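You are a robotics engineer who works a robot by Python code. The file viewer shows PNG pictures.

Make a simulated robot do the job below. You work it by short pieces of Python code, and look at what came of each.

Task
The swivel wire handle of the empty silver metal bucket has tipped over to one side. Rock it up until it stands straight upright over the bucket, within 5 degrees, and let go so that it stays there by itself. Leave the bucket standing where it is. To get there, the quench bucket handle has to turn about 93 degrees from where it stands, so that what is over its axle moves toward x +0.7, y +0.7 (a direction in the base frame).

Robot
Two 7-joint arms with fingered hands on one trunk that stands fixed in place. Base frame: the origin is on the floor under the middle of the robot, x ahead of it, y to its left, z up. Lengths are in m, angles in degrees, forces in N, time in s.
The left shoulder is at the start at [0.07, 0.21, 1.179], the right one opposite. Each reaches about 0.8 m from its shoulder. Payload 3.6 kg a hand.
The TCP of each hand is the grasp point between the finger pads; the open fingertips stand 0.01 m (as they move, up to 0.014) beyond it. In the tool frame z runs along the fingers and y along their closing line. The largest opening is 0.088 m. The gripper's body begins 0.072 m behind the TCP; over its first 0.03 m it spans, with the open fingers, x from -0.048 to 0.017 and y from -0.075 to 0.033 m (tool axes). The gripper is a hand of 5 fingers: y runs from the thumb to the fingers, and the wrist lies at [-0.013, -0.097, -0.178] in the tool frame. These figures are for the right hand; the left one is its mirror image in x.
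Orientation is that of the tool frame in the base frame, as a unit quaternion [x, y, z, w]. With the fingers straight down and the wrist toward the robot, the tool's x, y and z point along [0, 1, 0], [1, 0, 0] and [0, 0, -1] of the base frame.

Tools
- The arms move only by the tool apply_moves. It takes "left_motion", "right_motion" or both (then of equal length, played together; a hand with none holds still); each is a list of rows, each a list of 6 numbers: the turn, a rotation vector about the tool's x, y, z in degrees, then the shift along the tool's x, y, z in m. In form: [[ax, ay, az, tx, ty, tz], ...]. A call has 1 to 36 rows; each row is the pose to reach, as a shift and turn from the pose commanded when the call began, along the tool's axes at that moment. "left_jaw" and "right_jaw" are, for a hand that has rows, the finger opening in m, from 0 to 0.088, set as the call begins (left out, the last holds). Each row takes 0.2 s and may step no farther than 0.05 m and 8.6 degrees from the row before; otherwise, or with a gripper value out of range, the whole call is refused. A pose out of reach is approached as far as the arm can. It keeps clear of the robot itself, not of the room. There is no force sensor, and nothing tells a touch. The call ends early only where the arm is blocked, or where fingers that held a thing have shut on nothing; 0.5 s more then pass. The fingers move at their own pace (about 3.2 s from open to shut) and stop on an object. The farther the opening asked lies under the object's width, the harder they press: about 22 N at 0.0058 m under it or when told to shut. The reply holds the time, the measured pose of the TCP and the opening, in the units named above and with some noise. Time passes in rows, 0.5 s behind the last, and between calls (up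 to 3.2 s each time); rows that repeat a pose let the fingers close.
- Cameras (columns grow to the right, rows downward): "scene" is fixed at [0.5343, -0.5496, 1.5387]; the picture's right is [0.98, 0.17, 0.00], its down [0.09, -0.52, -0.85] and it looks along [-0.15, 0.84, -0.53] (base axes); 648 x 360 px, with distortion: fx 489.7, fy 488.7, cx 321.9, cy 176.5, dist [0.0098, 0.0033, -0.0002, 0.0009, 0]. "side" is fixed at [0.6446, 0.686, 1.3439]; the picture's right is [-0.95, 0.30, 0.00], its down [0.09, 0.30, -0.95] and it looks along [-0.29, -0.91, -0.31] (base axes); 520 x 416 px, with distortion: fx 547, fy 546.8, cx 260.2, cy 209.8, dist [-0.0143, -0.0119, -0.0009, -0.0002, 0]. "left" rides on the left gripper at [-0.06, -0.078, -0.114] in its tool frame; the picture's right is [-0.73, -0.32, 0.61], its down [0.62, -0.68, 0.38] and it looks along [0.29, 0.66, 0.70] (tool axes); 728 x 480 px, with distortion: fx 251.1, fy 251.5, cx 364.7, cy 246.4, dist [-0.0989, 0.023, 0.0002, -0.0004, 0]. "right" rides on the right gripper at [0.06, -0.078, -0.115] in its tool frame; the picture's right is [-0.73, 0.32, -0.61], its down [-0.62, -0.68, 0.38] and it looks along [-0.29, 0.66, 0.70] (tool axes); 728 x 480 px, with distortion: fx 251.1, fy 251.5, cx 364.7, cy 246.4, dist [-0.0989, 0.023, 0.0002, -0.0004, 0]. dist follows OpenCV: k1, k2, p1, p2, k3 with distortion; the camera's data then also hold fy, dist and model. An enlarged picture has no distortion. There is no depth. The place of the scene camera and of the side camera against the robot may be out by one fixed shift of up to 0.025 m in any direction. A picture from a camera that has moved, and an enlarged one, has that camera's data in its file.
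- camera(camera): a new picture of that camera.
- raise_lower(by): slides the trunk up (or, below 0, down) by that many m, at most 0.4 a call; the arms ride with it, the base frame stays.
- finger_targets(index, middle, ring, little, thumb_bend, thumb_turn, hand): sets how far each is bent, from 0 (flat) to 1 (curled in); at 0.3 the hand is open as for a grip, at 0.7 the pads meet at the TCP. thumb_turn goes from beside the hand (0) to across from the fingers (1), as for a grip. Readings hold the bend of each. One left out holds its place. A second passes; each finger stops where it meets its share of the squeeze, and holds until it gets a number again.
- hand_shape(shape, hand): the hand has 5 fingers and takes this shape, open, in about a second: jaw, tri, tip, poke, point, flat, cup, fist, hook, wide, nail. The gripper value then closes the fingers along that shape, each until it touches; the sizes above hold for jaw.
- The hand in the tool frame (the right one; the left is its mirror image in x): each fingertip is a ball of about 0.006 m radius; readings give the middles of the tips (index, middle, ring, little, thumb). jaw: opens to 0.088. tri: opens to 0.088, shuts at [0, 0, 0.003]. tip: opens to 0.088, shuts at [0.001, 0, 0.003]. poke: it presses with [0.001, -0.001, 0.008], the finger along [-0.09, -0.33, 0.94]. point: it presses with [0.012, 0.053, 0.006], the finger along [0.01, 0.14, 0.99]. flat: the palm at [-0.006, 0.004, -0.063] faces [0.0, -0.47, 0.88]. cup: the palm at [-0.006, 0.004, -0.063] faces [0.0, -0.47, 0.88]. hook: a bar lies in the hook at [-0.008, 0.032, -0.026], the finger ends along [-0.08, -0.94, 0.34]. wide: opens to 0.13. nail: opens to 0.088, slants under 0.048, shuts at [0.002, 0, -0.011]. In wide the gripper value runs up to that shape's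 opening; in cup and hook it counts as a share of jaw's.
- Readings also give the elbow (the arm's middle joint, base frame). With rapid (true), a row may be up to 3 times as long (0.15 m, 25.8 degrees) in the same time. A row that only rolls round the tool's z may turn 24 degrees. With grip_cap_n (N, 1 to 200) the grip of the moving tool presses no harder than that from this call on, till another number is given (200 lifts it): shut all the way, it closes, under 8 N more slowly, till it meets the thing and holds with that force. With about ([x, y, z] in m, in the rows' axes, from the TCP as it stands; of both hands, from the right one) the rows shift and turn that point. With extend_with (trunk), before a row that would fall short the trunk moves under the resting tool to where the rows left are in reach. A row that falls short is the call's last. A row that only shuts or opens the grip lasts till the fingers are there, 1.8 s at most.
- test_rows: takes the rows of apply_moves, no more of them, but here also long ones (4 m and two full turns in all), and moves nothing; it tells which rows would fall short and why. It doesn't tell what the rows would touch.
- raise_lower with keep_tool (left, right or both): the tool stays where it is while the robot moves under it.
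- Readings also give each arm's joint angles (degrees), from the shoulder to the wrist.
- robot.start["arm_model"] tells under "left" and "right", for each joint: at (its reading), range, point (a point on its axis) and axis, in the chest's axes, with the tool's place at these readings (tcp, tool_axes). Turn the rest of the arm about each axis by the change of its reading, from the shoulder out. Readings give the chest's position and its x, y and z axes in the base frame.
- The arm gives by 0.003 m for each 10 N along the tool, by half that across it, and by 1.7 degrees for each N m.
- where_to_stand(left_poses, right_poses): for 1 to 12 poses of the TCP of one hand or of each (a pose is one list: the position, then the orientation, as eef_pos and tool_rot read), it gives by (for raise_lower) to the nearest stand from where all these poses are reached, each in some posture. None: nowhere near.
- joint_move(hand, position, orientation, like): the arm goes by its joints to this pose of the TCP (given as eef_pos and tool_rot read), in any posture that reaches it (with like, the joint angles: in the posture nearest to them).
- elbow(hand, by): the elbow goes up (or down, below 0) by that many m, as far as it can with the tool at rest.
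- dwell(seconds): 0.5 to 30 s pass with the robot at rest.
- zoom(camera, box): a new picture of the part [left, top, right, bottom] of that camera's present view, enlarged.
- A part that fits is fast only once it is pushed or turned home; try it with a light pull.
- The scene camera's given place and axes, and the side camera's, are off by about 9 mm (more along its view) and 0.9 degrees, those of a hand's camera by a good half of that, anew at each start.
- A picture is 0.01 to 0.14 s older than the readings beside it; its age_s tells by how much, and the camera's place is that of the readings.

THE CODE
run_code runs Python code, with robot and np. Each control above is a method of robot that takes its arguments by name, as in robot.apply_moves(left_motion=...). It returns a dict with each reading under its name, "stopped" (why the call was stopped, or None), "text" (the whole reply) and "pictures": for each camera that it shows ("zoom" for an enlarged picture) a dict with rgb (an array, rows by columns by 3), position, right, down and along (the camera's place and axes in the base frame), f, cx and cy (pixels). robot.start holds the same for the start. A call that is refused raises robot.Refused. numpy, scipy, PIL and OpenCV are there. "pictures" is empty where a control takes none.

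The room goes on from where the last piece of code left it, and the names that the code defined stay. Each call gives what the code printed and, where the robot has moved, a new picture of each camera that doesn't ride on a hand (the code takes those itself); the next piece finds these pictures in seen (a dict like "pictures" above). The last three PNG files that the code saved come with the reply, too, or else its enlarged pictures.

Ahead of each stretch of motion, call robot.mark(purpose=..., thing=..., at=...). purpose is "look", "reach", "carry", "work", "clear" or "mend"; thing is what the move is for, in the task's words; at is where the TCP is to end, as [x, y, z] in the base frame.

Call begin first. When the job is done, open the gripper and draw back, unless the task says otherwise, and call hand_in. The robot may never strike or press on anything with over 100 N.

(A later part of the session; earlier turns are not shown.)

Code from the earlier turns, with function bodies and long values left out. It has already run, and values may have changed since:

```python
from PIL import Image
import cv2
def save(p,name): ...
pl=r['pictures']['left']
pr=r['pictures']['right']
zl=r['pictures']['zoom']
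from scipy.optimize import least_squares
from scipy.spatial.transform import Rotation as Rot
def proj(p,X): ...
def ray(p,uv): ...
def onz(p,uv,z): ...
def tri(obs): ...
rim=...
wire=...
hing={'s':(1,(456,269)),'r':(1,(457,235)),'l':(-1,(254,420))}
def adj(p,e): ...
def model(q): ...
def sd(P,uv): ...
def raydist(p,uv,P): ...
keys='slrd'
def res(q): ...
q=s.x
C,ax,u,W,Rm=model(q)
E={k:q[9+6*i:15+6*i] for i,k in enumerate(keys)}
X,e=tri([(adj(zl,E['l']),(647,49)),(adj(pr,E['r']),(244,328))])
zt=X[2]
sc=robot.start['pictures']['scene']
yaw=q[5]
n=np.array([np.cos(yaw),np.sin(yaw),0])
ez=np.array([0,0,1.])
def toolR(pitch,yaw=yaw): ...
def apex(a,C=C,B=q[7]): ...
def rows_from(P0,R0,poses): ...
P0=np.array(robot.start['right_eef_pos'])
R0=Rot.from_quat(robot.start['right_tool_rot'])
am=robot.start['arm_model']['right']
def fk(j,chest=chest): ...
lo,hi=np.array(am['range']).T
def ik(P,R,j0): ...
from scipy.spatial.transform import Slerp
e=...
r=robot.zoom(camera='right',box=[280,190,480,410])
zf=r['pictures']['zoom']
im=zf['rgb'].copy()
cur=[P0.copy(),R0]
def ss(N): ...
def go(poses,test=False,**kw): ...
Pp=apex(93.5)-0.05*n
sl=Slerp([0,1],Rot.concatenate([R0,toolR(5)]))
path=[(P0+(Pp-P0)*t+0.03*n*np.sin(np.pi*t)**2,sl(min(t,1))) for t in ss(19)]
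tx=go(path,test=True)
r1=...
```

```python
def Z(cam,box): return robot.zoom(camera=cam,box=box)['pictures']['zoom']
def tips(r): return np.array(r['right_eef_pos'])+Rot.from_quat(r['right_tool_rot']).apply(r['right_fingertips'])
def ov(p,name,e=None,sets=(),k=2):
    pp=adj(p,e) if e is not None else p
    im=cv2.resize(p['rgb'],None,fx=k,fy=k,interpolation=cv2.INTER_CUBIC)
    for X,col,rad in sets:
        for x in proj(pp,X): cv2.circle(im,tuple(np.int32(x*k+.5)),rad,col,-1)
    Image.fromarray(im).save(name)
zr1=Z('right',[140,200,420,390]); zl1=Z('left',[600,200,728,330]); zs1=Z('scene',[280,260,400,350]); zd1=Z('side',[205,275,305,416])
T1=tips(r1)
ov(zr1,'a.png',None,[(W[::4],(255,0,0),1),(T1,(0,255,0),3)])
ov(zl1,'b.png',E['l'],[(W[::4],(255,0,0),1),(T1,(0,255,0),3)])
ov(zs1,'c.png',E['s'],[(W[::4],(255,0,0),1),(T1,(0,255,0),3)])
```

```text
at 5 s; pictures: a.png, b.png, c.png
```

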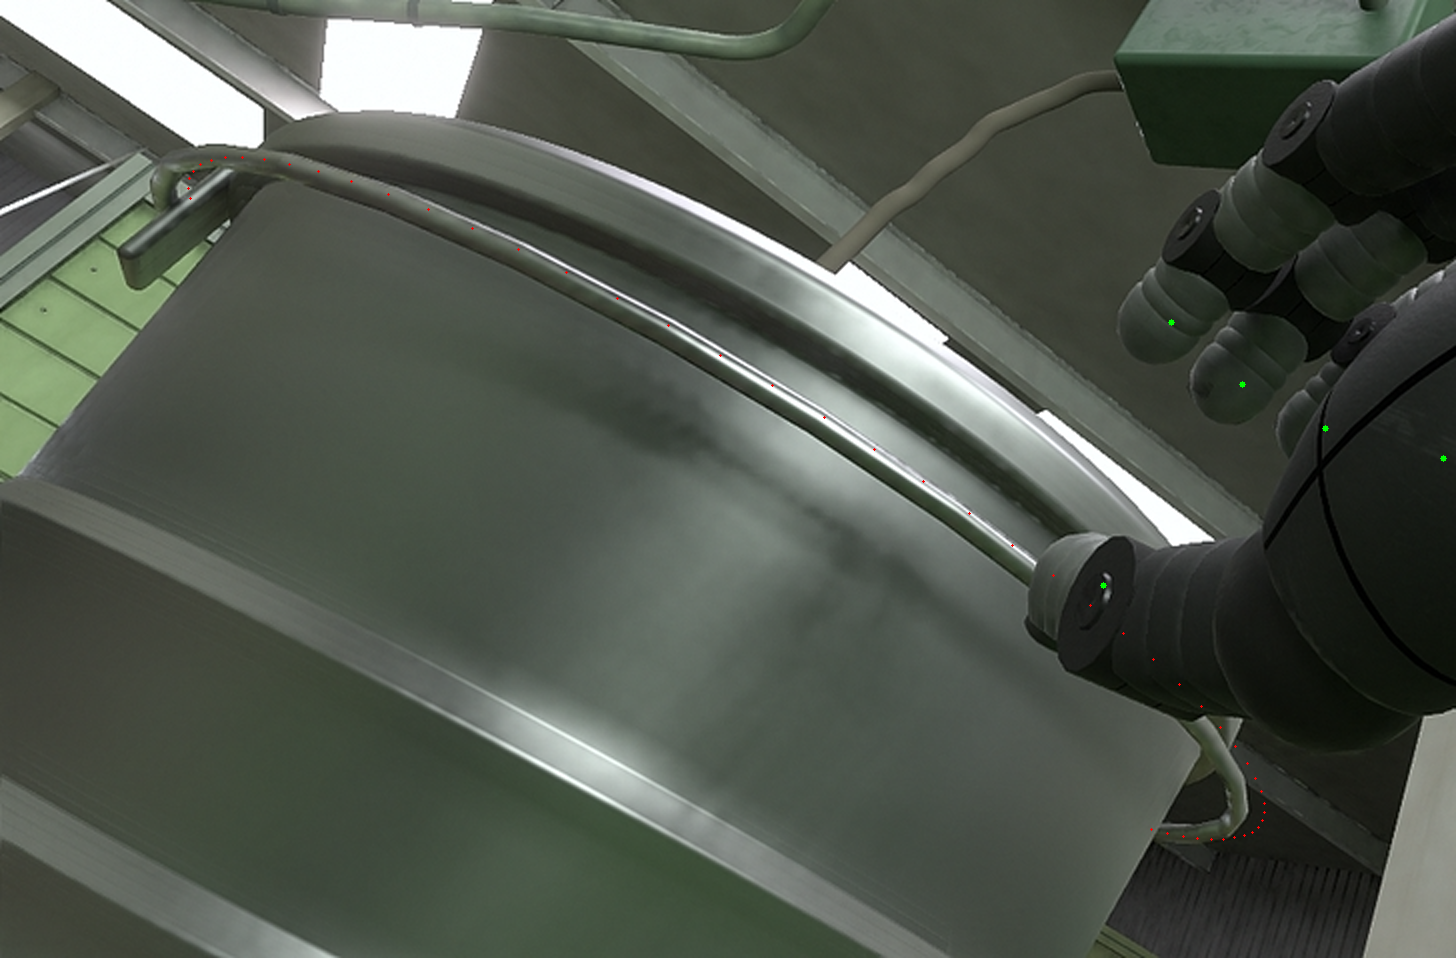

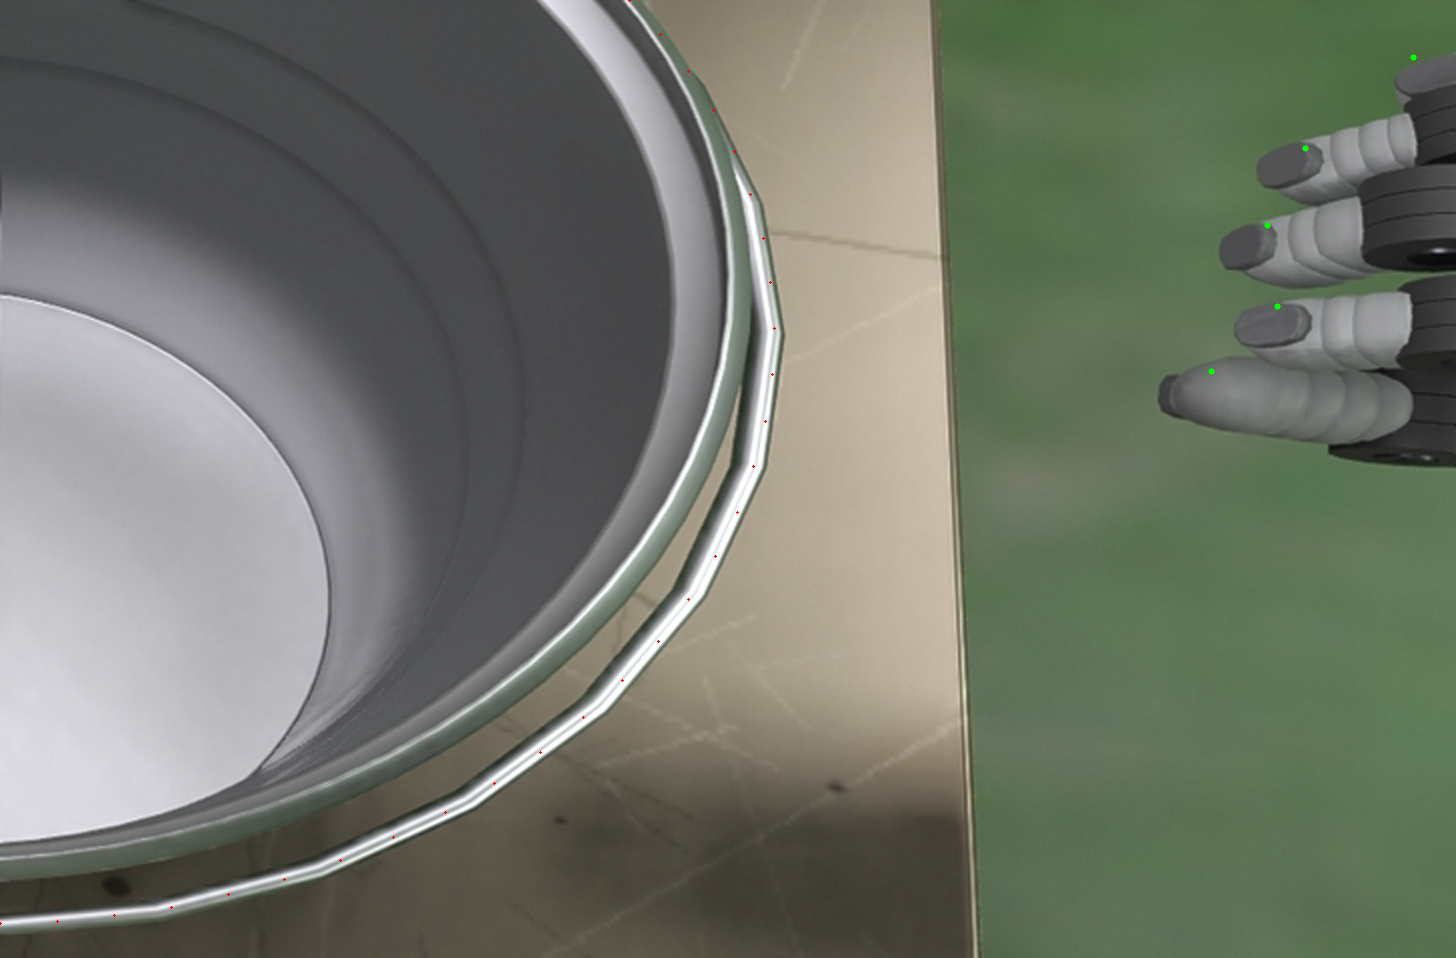

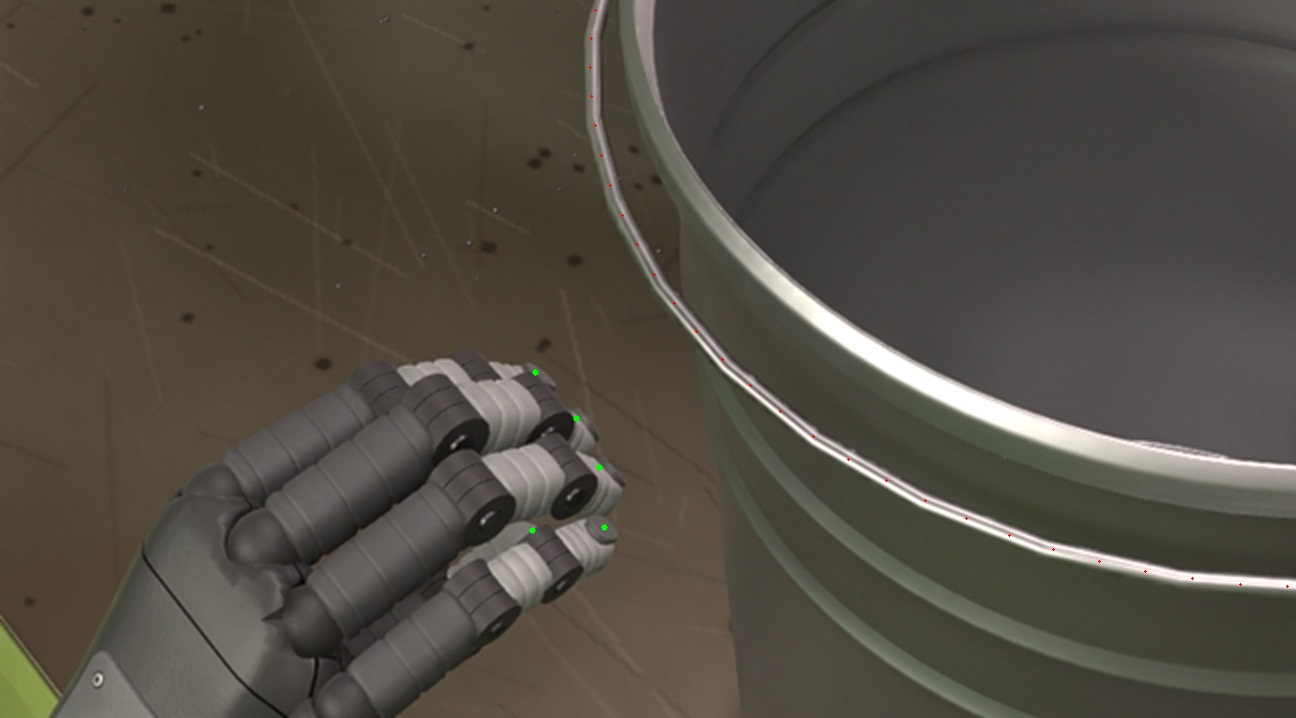

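```python
def adj(p,e):
    M=np.c_[p['right'],p['down'],p['along']]
    q=dict(p); R=Rot.from_rotvec(M@e[3:]).as_matrix()
    q['position']=p['position']+M@e[:3]
    for k in('right','down','along'): q[k]=R@p[k]
    return q
h=lambda L:(np.array(L,float)-.5)/2
T0=tips(robot.start)
wobs=[(k,rim[k][0],wire[k]) for k in keys]+[
('r',zr1,h([(185,160),(230,156),(300,168),(400,202),(500,247),(600,295),(700,350),(800,408),(900,473),(1000,548),(1215,750),(1238,800),(1225,828)])),
('l',zl1,h([(755,208),(772,335),(758,465),(696,596),(600,708),(470,801),(322,866),(160,909)])),
('s',zs1,h([(592,40),(596,120),(616,203),(660,285),(725,367),(815,440),(925,503),(1050,550),(1185,578)]))]
pobs=[('r',zr1,T1[[0,1,4]],h([(1160,322),(1232,382),(1080,585)])),
('l',zl1,T1[[0,1,2,4]],h([(1278,333),(1268,252),(1303,172),(1213,394)])),
('s',zs1,T1[[1,2,3]],h([(572,435),(596,487),(592,548)])),
('r',zf,T0[[0,1,2,4]],np.array([(356,96),(384,122),(417,142),(241,410)]))]
def pres(p,X,uv):
    d=ray(p,uv);Y=np.atleast_2d(X)-p['position'];e=Y-d*(Y*d).sum(1)[:,None];return np.r_[e@p['right'],e@p['down']]
def res(q):
    C,ax,u,W,Rm=model(q); out=[]; E={k:q[9+6*i:15+6*i] for i,k in enumerate(keys)}
    for k in keys:
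        e=E[k]; p=adj(rim[k][0],e); sc=1 if k in'sd' else .55
        out+=list(e[:3]/(0.007*sc))+list(e[3:]/(np.radians(.55)*sc))
        out+=list((raydist(p,rim[k][1],Rm)+0.005)/0.002)
        if k in hing: out+=list(pres(p,C+hing[k][0]*q[6]*ax,hing[k][1])/0.001)
    for k,p,uv in wobs: out+=list(raydist(adj(p,E[k]),uv,W)/0.001)
    for k,p,X,uv in pobs: out+=list(pres(adj(p,E[k]),X,uv)/0.0012)
    out.append((np.degrees(q[8])-93)/0.7)
    return np.array(out)
s=least_squares(res,np.r_[q[:9],np.zeros(24)],x_scale=0.01,loss='soft_l1'); q2=s.x
cov=np.linalg.inv(s.jac.T@s.jac)
print(q2[:9],np.degrees(q2[[5,8]]),np.sqrt(np.diag(cov))[:9]); print(q2[9:].reshape(4,6)); print(np.round(s.fun,1))
E={k:q2[9+6*i:15+6*i] for i,k in enumerate(keys)}
C,ax,u,W,Rm=model(q2); print(C,C+q2[7]*u)
def circ(R,z,N=200): t=np.linspace(0,2*np.pi,N); return np.c_[C[0]+R*np.cos(t),C[1]+R*np.sin(t),z+0*t]
ov(zr1,'a.png',E['r'],[(W[::4],(255,0,0),1),(T1,(0,255,0),3),(circ(.138,q2[2]+.005),(0,255,255),1),(circ(.138,q2[2]-.005),(255,255,0),1),(circ(.131,q2[2]-.007),(255,0,255),1)])
ov(zd1,'b.png',E['d'],[(W[::4],(255,0,0),1),(T1,(0,255,0),3)])
```

```text
[0.5925 0.1391 0.9445 0.1341 0.0128 0.7859 0.145  0.1447 1.628 ] [45.027  93.2801] [0.001  0.0013 0.0015 0.0008 0.0016 0.0081 0.0008 0.0009 0.0094]
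[[ 0.0047 -0.0047  0.0054 -0.0026  0.0122  0.0125]
 [-0.0025 -0.0011 -0.0031 -0.0037 -0.0002 -0.0152]
 [ 0.0014 -0.0003  0.0024 -0.0019  0.     -0.005 ]
 [ 0.0023  0.0001 -0.0064 -0.0031  0.0012  0.0004]]
[ 0.7 -0.7  0.8 -0.3  1.3  1.3 -0.3  0.2  1.  -0.8  0.  -0.5  0.3 -0.5  0.3  0.5 -0.7 -0.3 -0.8 -0.7 -0.  -2.9  0.3  0.   0.2  0.2 -0.5 -0.2  0.
  1.   0.1  0.5  0.4 -0.1  0.6 -0.4  0.  -0.9 -1.1 -0.1 -1.1  0.1  0.6 -1.6 -0.3  0.1  0.3  0.  -0.9 -0.3  0.1  0.  -0.2  0.4  0.5  0.3 -0.1  0.4
  0.5 -0.1 -0.2 -0.5 -0.4 -0.1  1.2 -0.1 -0.3 -0.2  1.3  0.1  0.3 -0.2 -0.2 -0.1  0.2  0.   0.2  0.3  0.6  0.   1.6  1.3 -0.4 -0.7 -0.6 -0.3 -0.1
  0.2  0.3  0.1 -0.4  0.2 -0.4  0.2  0.1  0.1  0.4  0.1  0.1 -0.2 -0.2  0.2  0.8  1.4  1.3  0.4 -0.2  0.3  0.2  0.2  0.1 -0.3 -0.1  0.2 -0.4 -0.
 -0.2  0.3  0.1  0.1  0.1 -0.2  0.2  0.1  0.9  0.2  0.6  0.6  0.9  1.   1.2  0.9 -0.7 -0.6  0.  -0.3 -0.3 -0.5  0.9 -0.  -0.5 -0.6 -0.6 -1.  -1.
 -0.8  0.3 -0.5  0.1 -1.4  0.4]
[0.5925 0.1391 0.9317] [0.4904 0.0369 0.9234]
at 5 s; pictures: a.png, b.png
```

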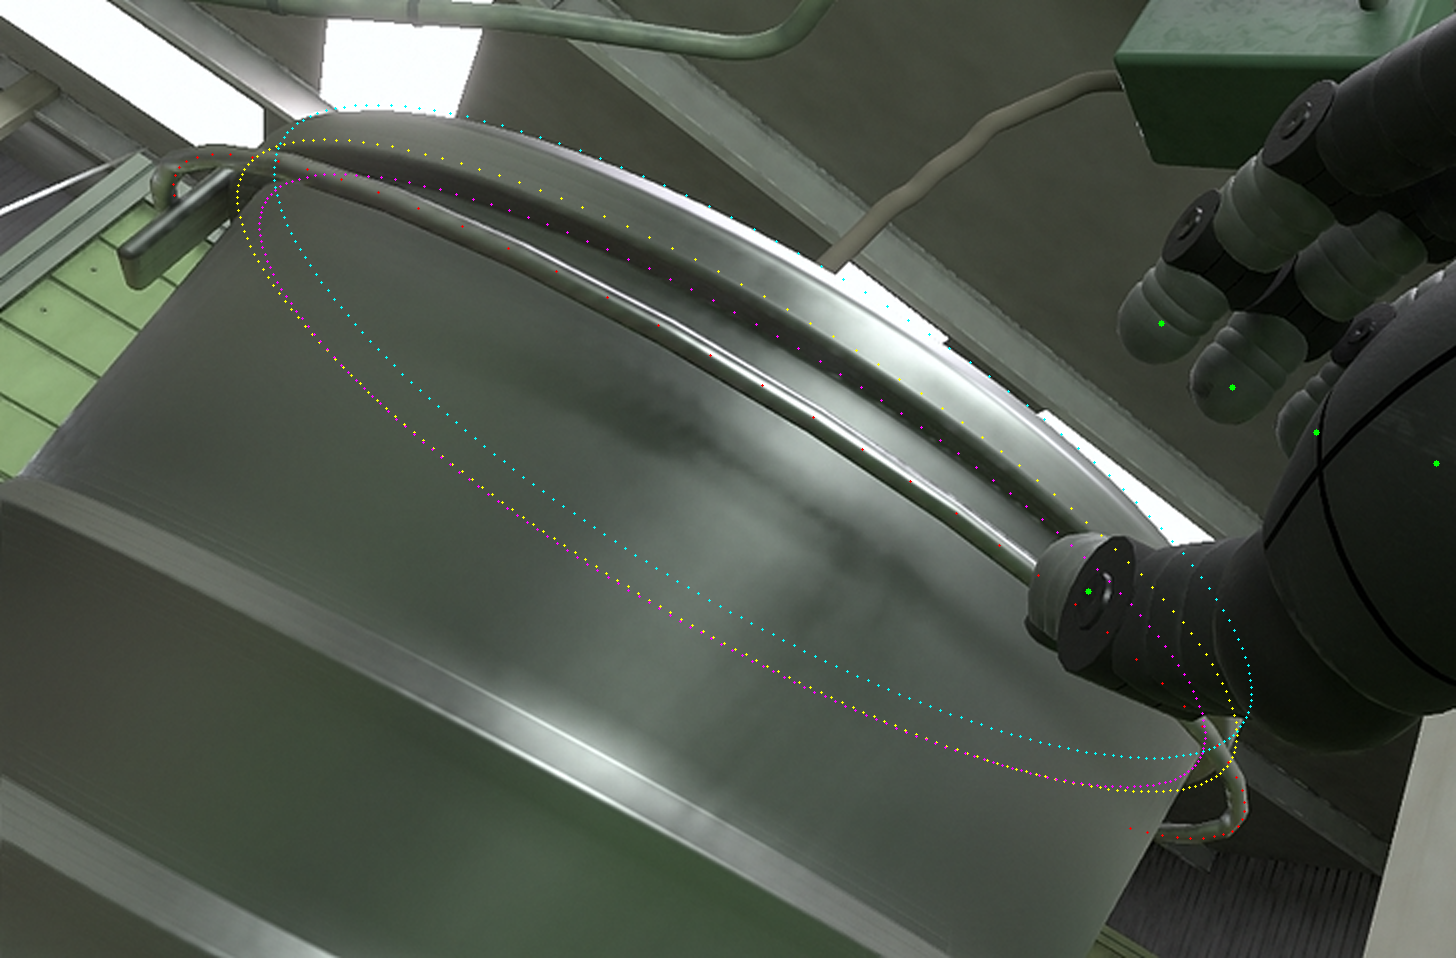

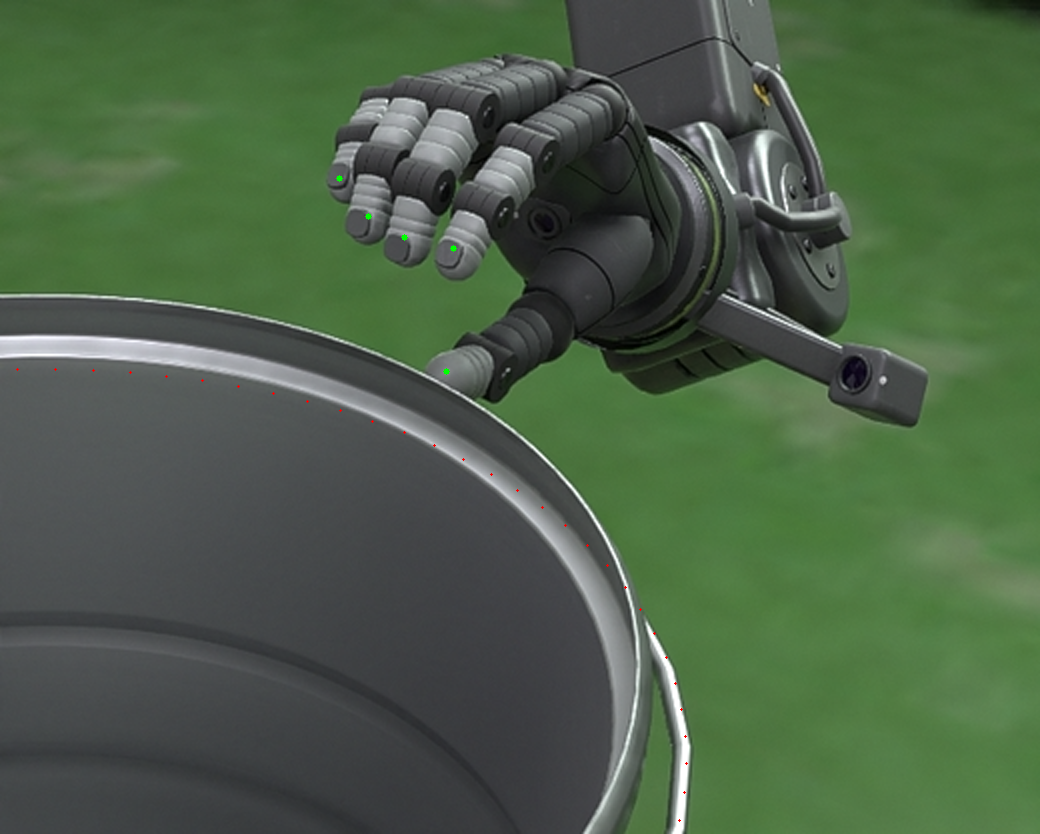

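```python
rr=robot.camera(camera='right'); print(rr['text'][:300])
print(np.mean([robot.camera(camera='right')['pictures']['right']['position'] for _ in range(4)],0), zr1['position'], cur[0]+cur[1].apply([0.06,-0.078,-0.115]))
yaw=q2[5]; n=np.array([np.cos(yaw),np.sin(yaw),0])
def arc(a,R,side=0.0): a=np.radians(a); return C+R*(np.cos(a)*ez-np.sin(a)*n)+side*ax
Pg=arc(93.3,0.1495)+np.array([0,0,-0.001]); Rg=toolR(-3,yaw)
sl=Slerp([0,1],Rot.concatenate([cur[1],Rg]))
path=[(cur[0]+(Pg-cur[0])*t,sl(min(t,1))) for t in ss(7)]
tx=go(path,test=True); print(tx)
if 'every row is in reach' in tx:
    robot.mark(purpose='reach',thing='wire handle of the bucket',at=[float(v) for v in Pg])
    r2=go(path,right_jaw=0.018)
    T2=tips(r2); print(T2,np.linalg.norm(T2[:,:2]-C[:2],axis=1))
    zr2=Z('right',[300,240,440,350]); zl2=Z('left',[610,230,690,300]); zs2=Z('scene',[315,270,395,330])
    ov(zr2,'a.png',E['r'],[(W[::4],(255,0,0),1),(T2,(0,255,0),3)])
    ov(zl2,'b.png',E['l'],[(W[::4],(255,0,0),1),(T2,(0,255,0),3)])
    ov(zs2,'c.png',E['s'],[(W[::4],(255,0,0),1),(T2,(0,255,0),3)])
```

```text
taken
[ 0.3235 -0.0416  0.8561] [ 0.3235 -0.0416  0.8561] [ 0.3236 -0.0417  0.8553]
every row is in reach
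right fingertips at the last pose, as now bent (base frame): [[0.484, 0.038, 0.942], [0.494, 0.028, 0.942], [0.501, 0.016, 0.942], [0.503, -0.001, 0.943], [0.488, 0.035, 0.903]]
stopped None t 7.1 pos [0.486, 0.032, 0.9227] err [-0.001  -0.0015  0.0006] [-0.2463  0.2942 -0.1037] gap 0.017 [42.6, 27.5, -94.2, 84.4, -113.6, -70.4, 156.9] [0.0023, 0.0005, 1.1779]
[[0.0047, 0.0144, 0.0029], [-0.009, 0.0154, 0.0029], [-0.0226, 0.0152, 0.0], [-0.0358, 0.0159, -0.0103], [0.0002, -0.0147, 0.0027]]
[[ 0.4843  0.0369  0.9372]
 [ 0.4939  0.0272  0.9382]
 [ 0.5015  0.0155  0.9379]
 [ 0.5035 -0.0011  0.9381]
 [ 0.4882  0.0345  0.9081]] [0.1488 0.1491 0.1535 0.1661 0.1476]
at 7 s; pictures: scene, side, a.png, b.png, c.png
```

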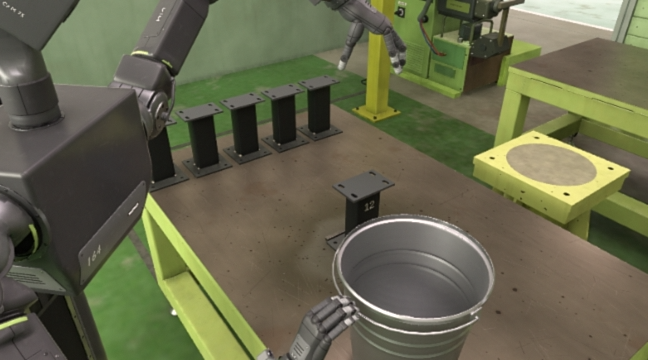

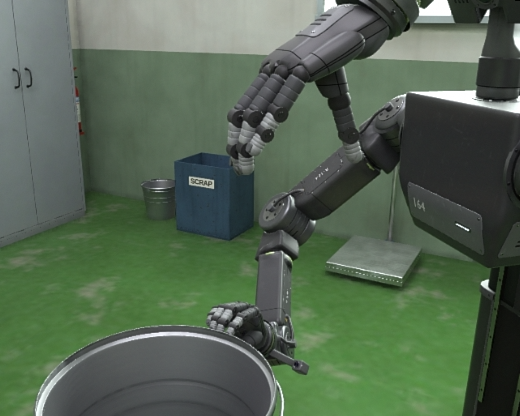

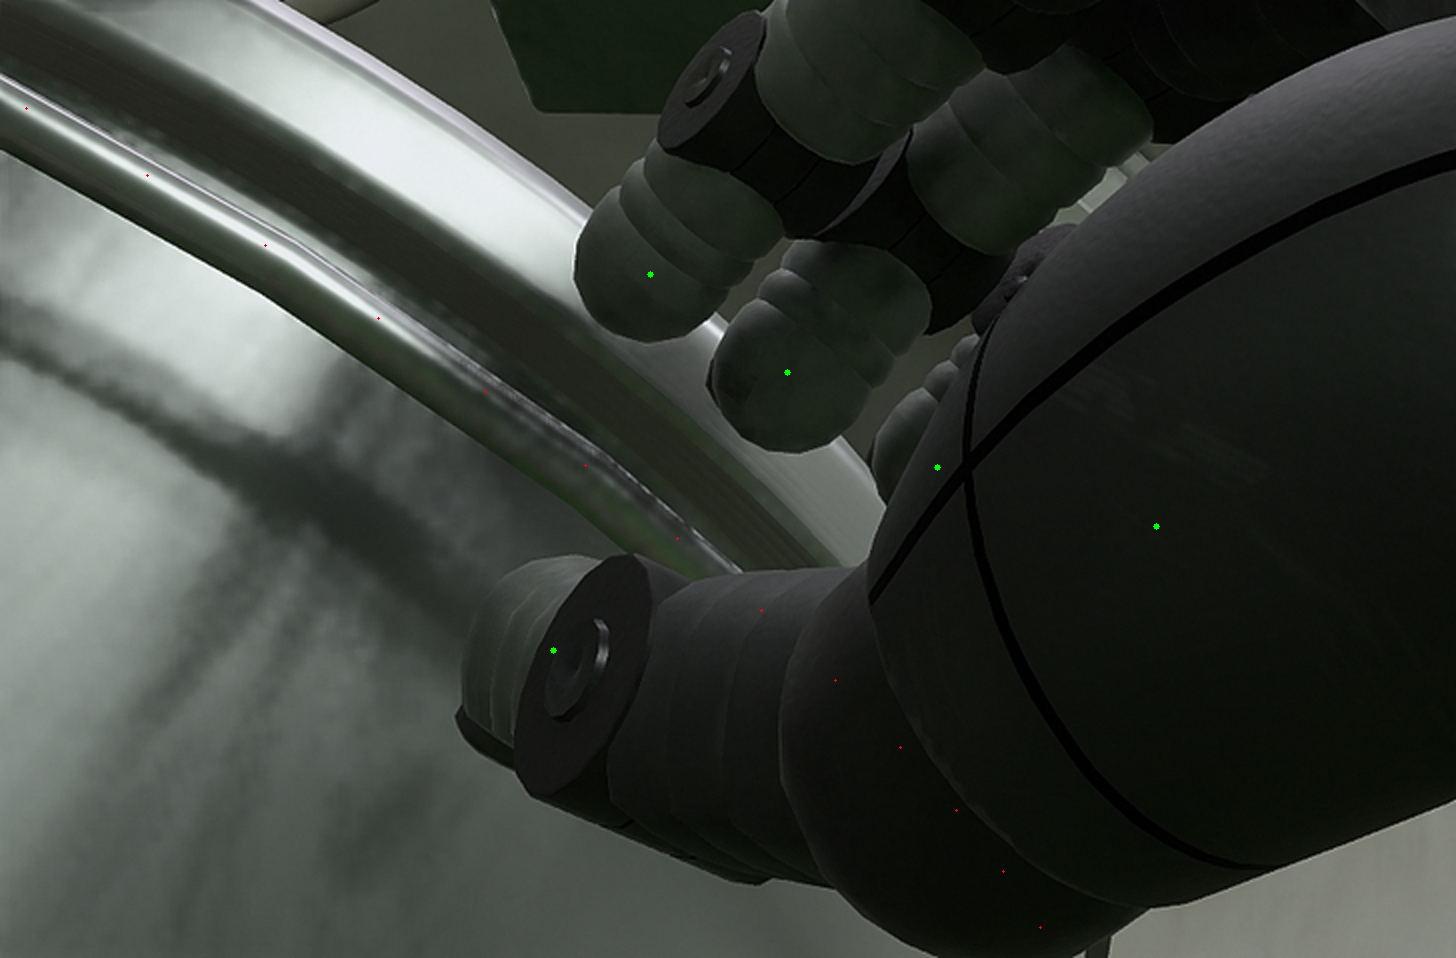

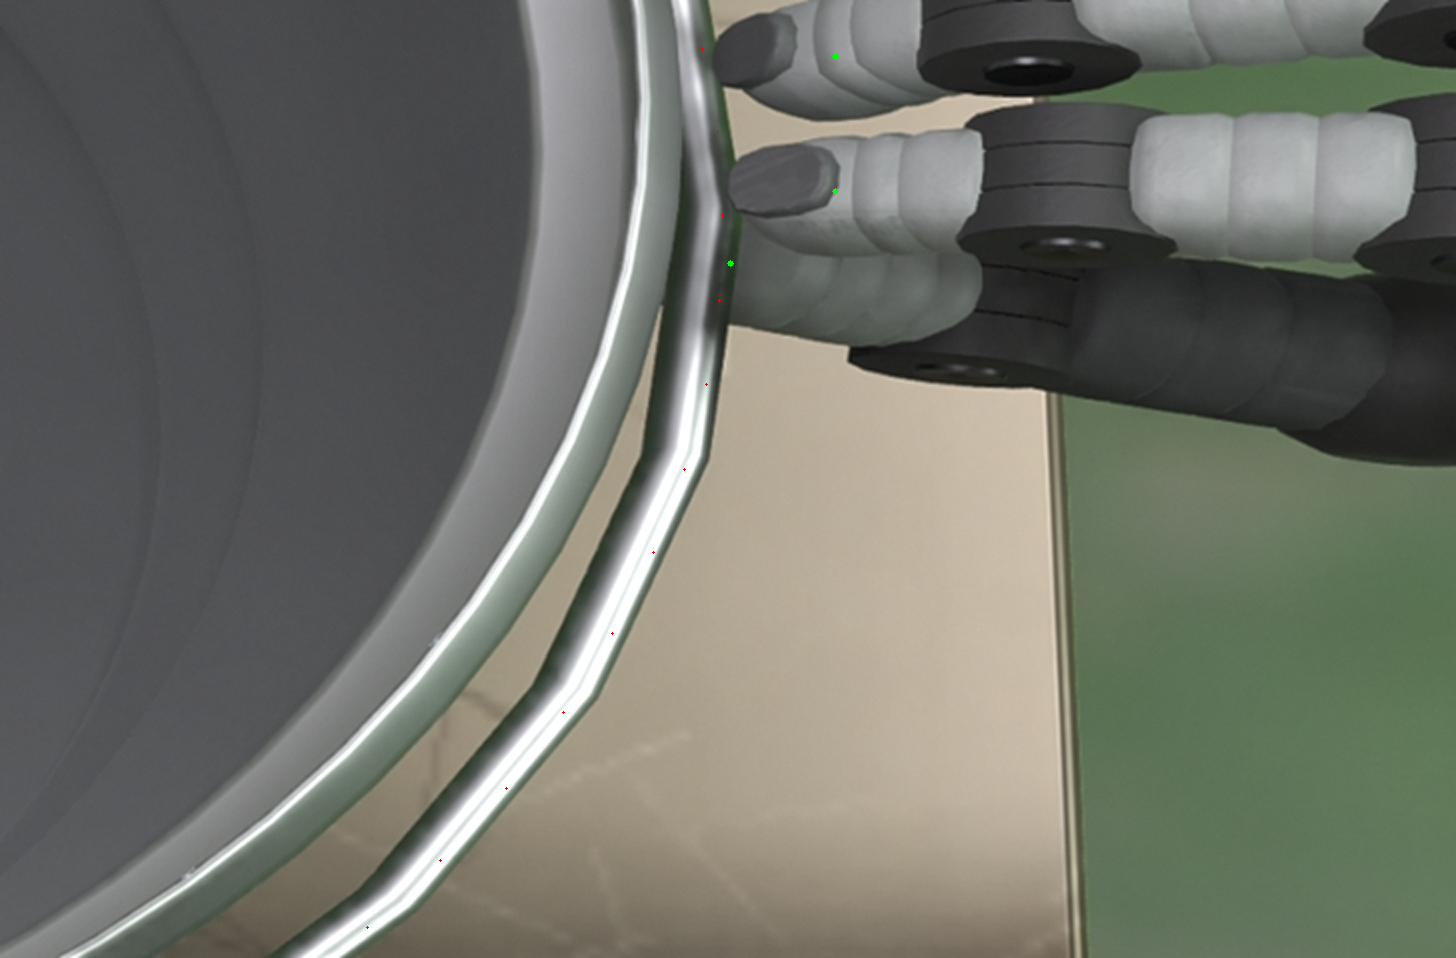

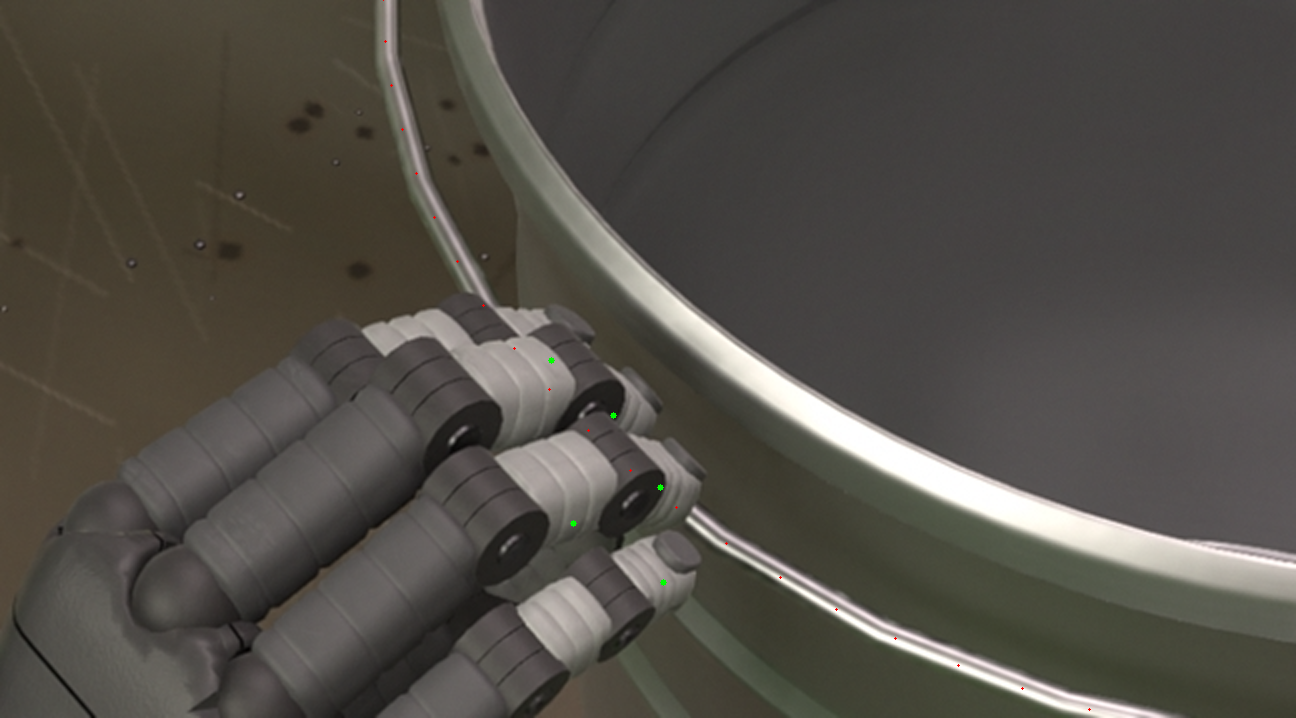

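```python
Pg2=cur[0]+0.0026*n
robot.mark(purpose='reach',thing='wire handle of the bucket',at=[float(v) for v in Pg2])
r3=go([(Pg2,cur[1])]*2,right_jaw=0.0,grip_cap_n=6)
T3=tips(r3); print(T3,np.linalg.norm(T3[:,:2]-C[:2],axis=1)); print(r3['text'])
zr3=Z('right',[300,240,440,350]); zl3=Z('left',[610,215,690,285]); zs3=Z('scene',[315,270,395,330])
ov(zr3,'a.png',E['r'],[(W[::4],(255,0,0),1),(T3,(0,255,0),3)])
ov(zl3,'b.png',E['l'],[(W[::4],(255,0,0),1),(T3,(0,255,0),3)])
```

```text
stopped None t 8.2 pos [0.4877, 0.0332, 0.9223] err [-0.0011 -0.0022  0.0002] [-0.1997  0.1896 -0.2108] gap 0.0 [42.7, 27.2, -94.1, 84.0, -113.5, -70.3, 157.0] [0.0018, 0.0016, 1.178]
[[0.0052, 0.0051, 0.0044], [-0.0091, 0.0048, 0.0026], [-0.0229, 0.0006, 0.001], [-0.0363, 0.002, -0.0093], [0.0001, -0.0061, 0.0027]]
[[0.487  0.0398 0.9276]
 [0.4958 0.0284 0.9272]
 [0.5045 0.0176 0.9229]
 [0.5066 0.0008 0.9239]
 [0.4897 0.0354 0.9163]] [0.1449 0.1469 0.1499 0.1627 0.146 ]
t: 8.2
left_eef_pos: [0.4882, 0.2919, 1.2508]
left_tool_rot: [0.707, 0.708, -0.001, 0.0]
left_finger_gap: 0.0878
left_shape: jaw
left_bend: [0.3, 0.3, 0.3, 0.3, 0.3, 0.97]
left_fingertips: [[-0.0046, 0.0486, 0.0018], [0.0087, 0.0501, 0.0032], [0.023, 0.0501, -0.0002], [0.0355, 0.0483, -0.0163], [-0.0006, -0.0496, 0.0007]]
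left_joint angles: [-11.9, 128.5, 35.4, 103.5, 110.7, -66.2, 35.8]
left_elbow: [0.131, 0.4388, 1.3749]
right_eef_pos: [0.4877, 0.0332, 0.9223]
right_tool_rot: [0.265, 0.637, 0.668, 0.278]
right_finger_gap: 0.0
right_shape: jaw
right_bend: [0.7, 0.7, 0.71, 0.72, 0.69, 1.0]
right_fingertips: [[0.0052, 0.0051, 0.0044], [-0.0091, 0.0048, 0.0026], [-0.0229, 0.0006, 0.001], [-0.0363, 0.002, -0.0093], [0.0001, -0.0061, 0.0027]]
right_joint angles: [42.7, 27.2, -94.1, 84.0, -113.5, -70.3, 157.0]
right_elbow: [0.2666, -0.3244, 0.9657]
right joints allow a turn about the tool's z of: [40.0, -180.0]
trunk travel left (down, up): [-0.715, 0.225]
chest position: [0.0018, 0.0016, 1.178]
chest axes: [[1.0, -0.0001, -0.0018], [0.0001, 1.0, -0.0006], [0.0018, 0.0006, 1.0]]
at 8 s; pictures: scene, side, a.png, b.png
```

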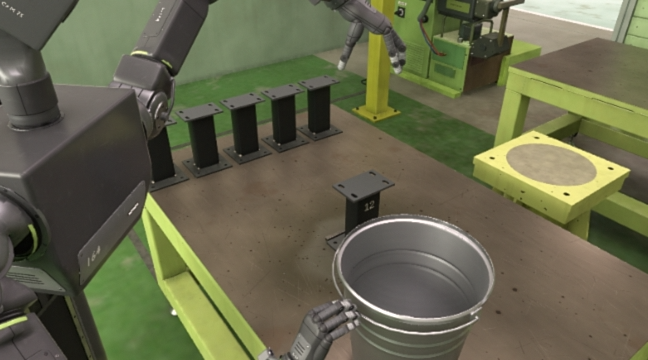

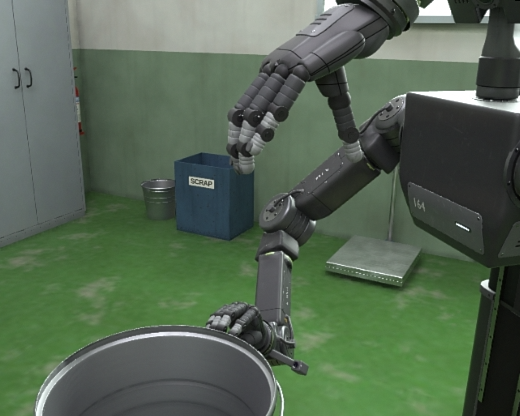

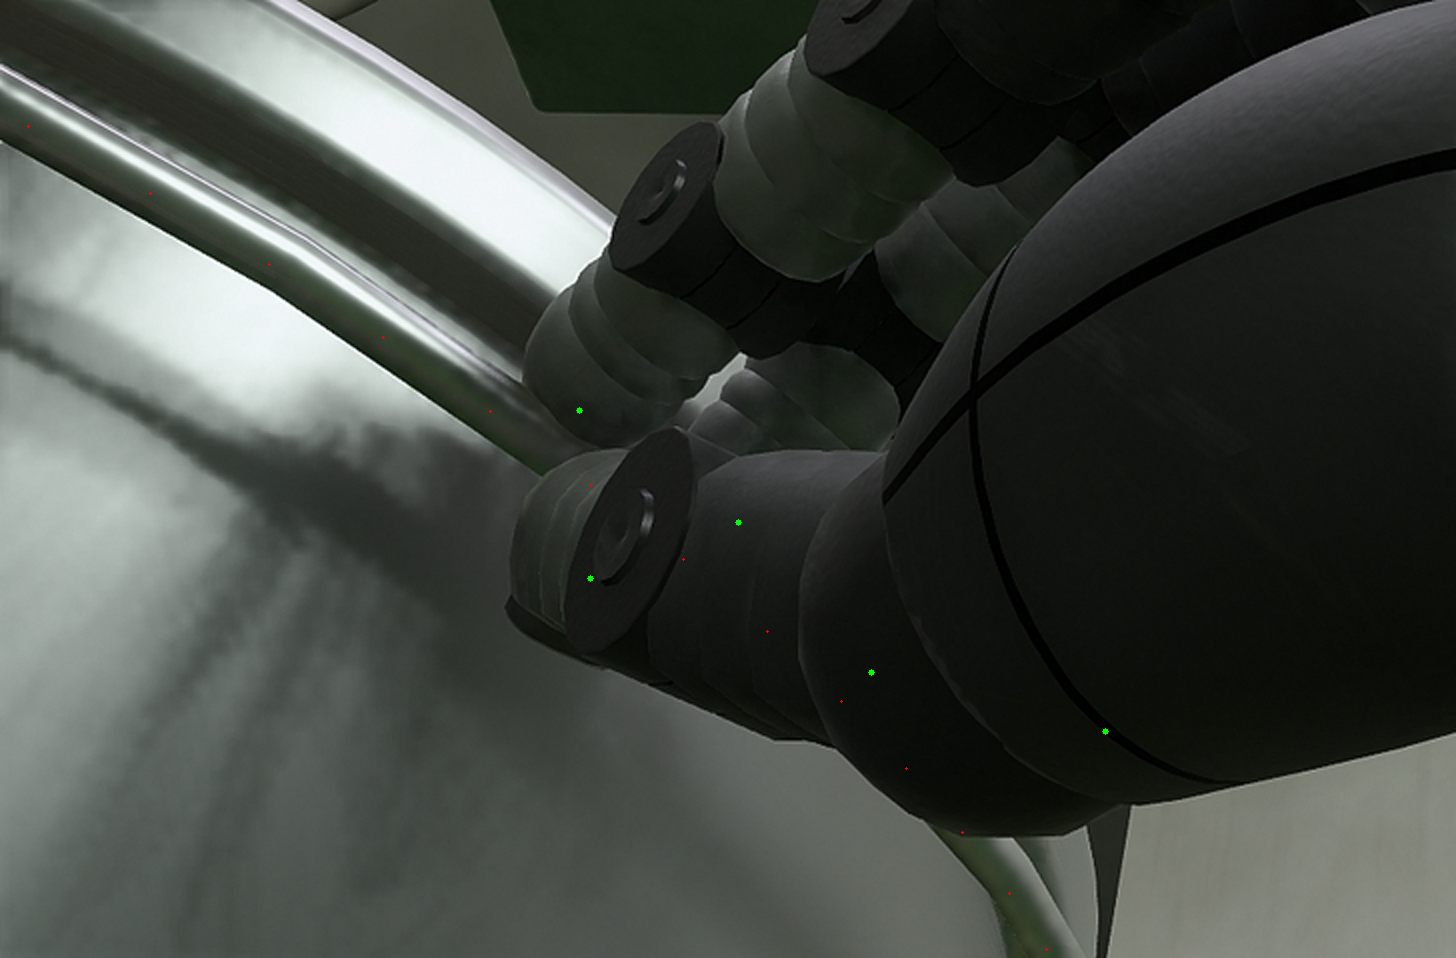

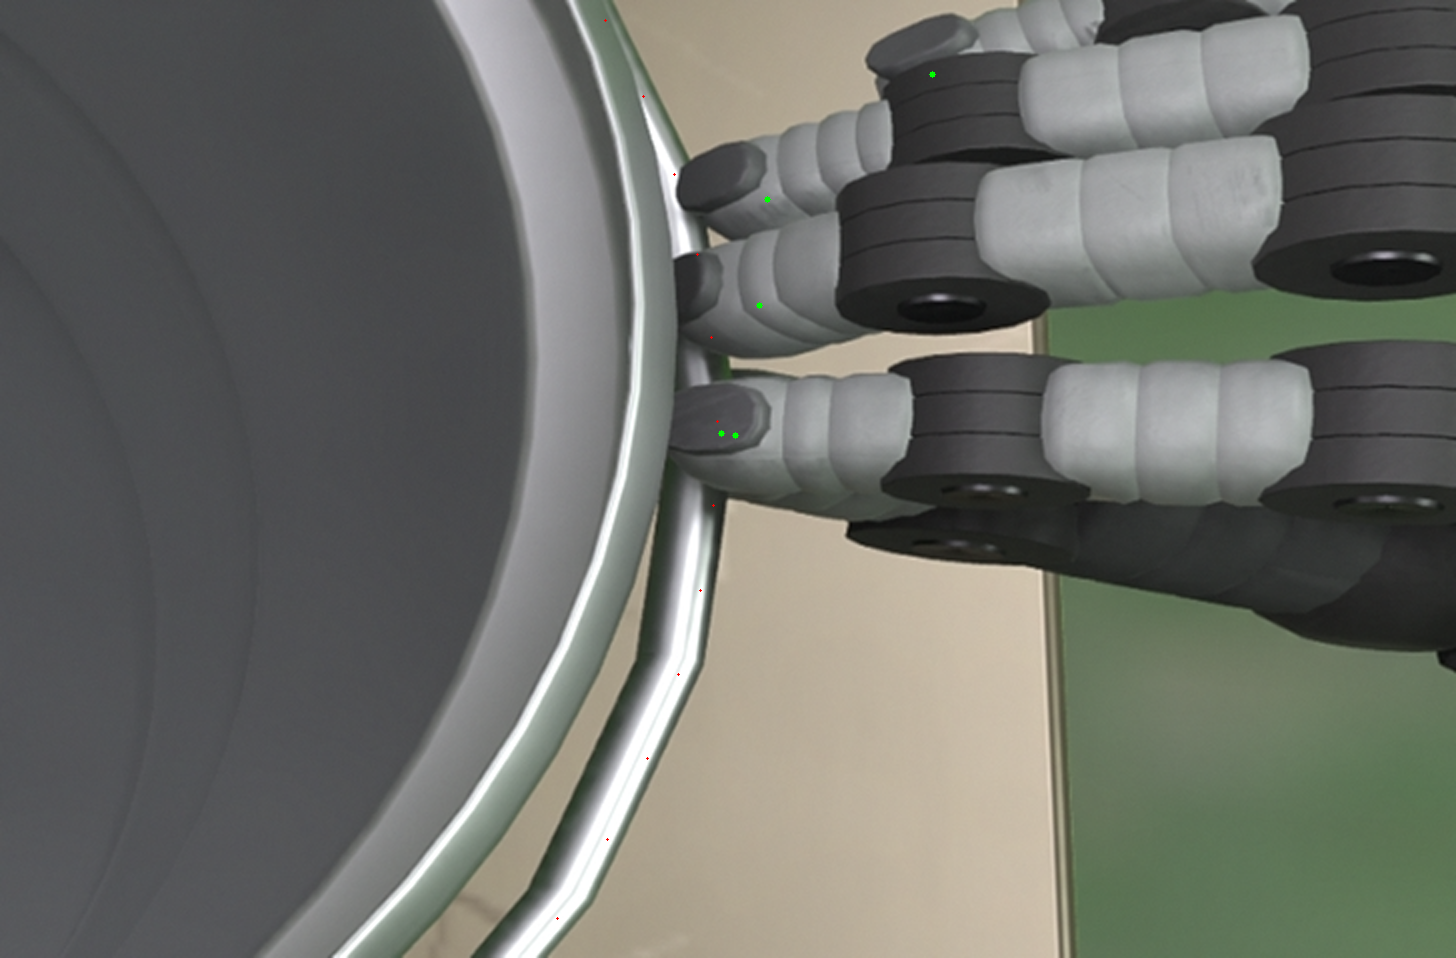

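```python
for p in (zr2,zr3,zl2,zl3): print({k:v for k,v in p.items() if k!='rgb'})
for r in (r2,r3): print(np.array(r['right_eef_pos'])+Rot.from_quat(r['right_tool_rot']).apply([0.06,-0.078,-0.115]))
zr4=Z('right',[335,270,395,320]); print({k:v for k,v in zr4.items() if k!='rgb'})
im=(255*(zr4['rgb']/255.)**0.55).astype(np.uint8); Image.fromarray(cv2.resize(im,None,fx=2,fy=2,interpolation=cv2.INTER_CUBIC)).save('a.png')
zl4=Z('left',[635,228,675,262]); ov(zl4,'b.png')
zs4=Z('scene',[330,290,375,330]); ov(zs4,'c.png')
```

```text
{'position': array([ 0.3654, -0.0031,  0.8388]), 'right': array([ 0.0729, -0.9537,  0.2918]), 'down': array([ 0.7336, -0.1468, -0.6634]), 'along': array([0.6756, 0.2625, 0.689 ]), 'f': 1068.1, 'cx': 340.3, 'cy': 27.3, 'age_s': 0.023}
{'position': array([ 0.3653, -0.0021,  0.8399]), 'right': array([ 0.0706, -0.9536,  0.2927]), 'down': array([ 0.7351, -0.1485, -0.6614]), 'along': array([0.6742, 0.2619, 0.6905]), 'f': 1068.1, 'cx': 340.3, 'cy': 27.3, 'age_s': 0.028}
{'position': array([0.4097, 0.232 , 1.3636]), 'right': array([-0.3233, -0.7266, -0.6063]), 'down': array([-0.682 ,  0.6231, -0.3831]), 'along': array([ 0.6561,  0.2895, -0.6969]), 'f': 1535.7, 'cx': -1570.7, 'cy': 112.9, 'age_s': 0.036}
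{'position': array([0.4094, 0.2316, 1.3637]), 'right': array([-0.3232, -0.7264, -0.6065]), 'down': array([-0.6818,  0.6233, -0.3831]), 'along': array([ 0.6563,  0.2896, -0.6966]), 'f': 1537.4, 'cx': -1572.7, 'cy': 215.4, 'age_s': 0.041}
[ 0.3648 -0.0041  0.8396]
[ 0.3666 -0.0026  0.8389]
{'position': array([ 0.3653, -0.0021,  0.8399]), 'right': array([ 0.0706, -0.9536,  0.2927]), 'down': array([ 0.7351, -0.1485, -0.6614]), 'along': array([0.6742, 0.2619, 0.6905]), 'f': 2378.9, 'cx': 360.9, 'cy': -223.9, 'age_s': 0.028}
at 8 s; pictures: a.png, b.png, c.png
```

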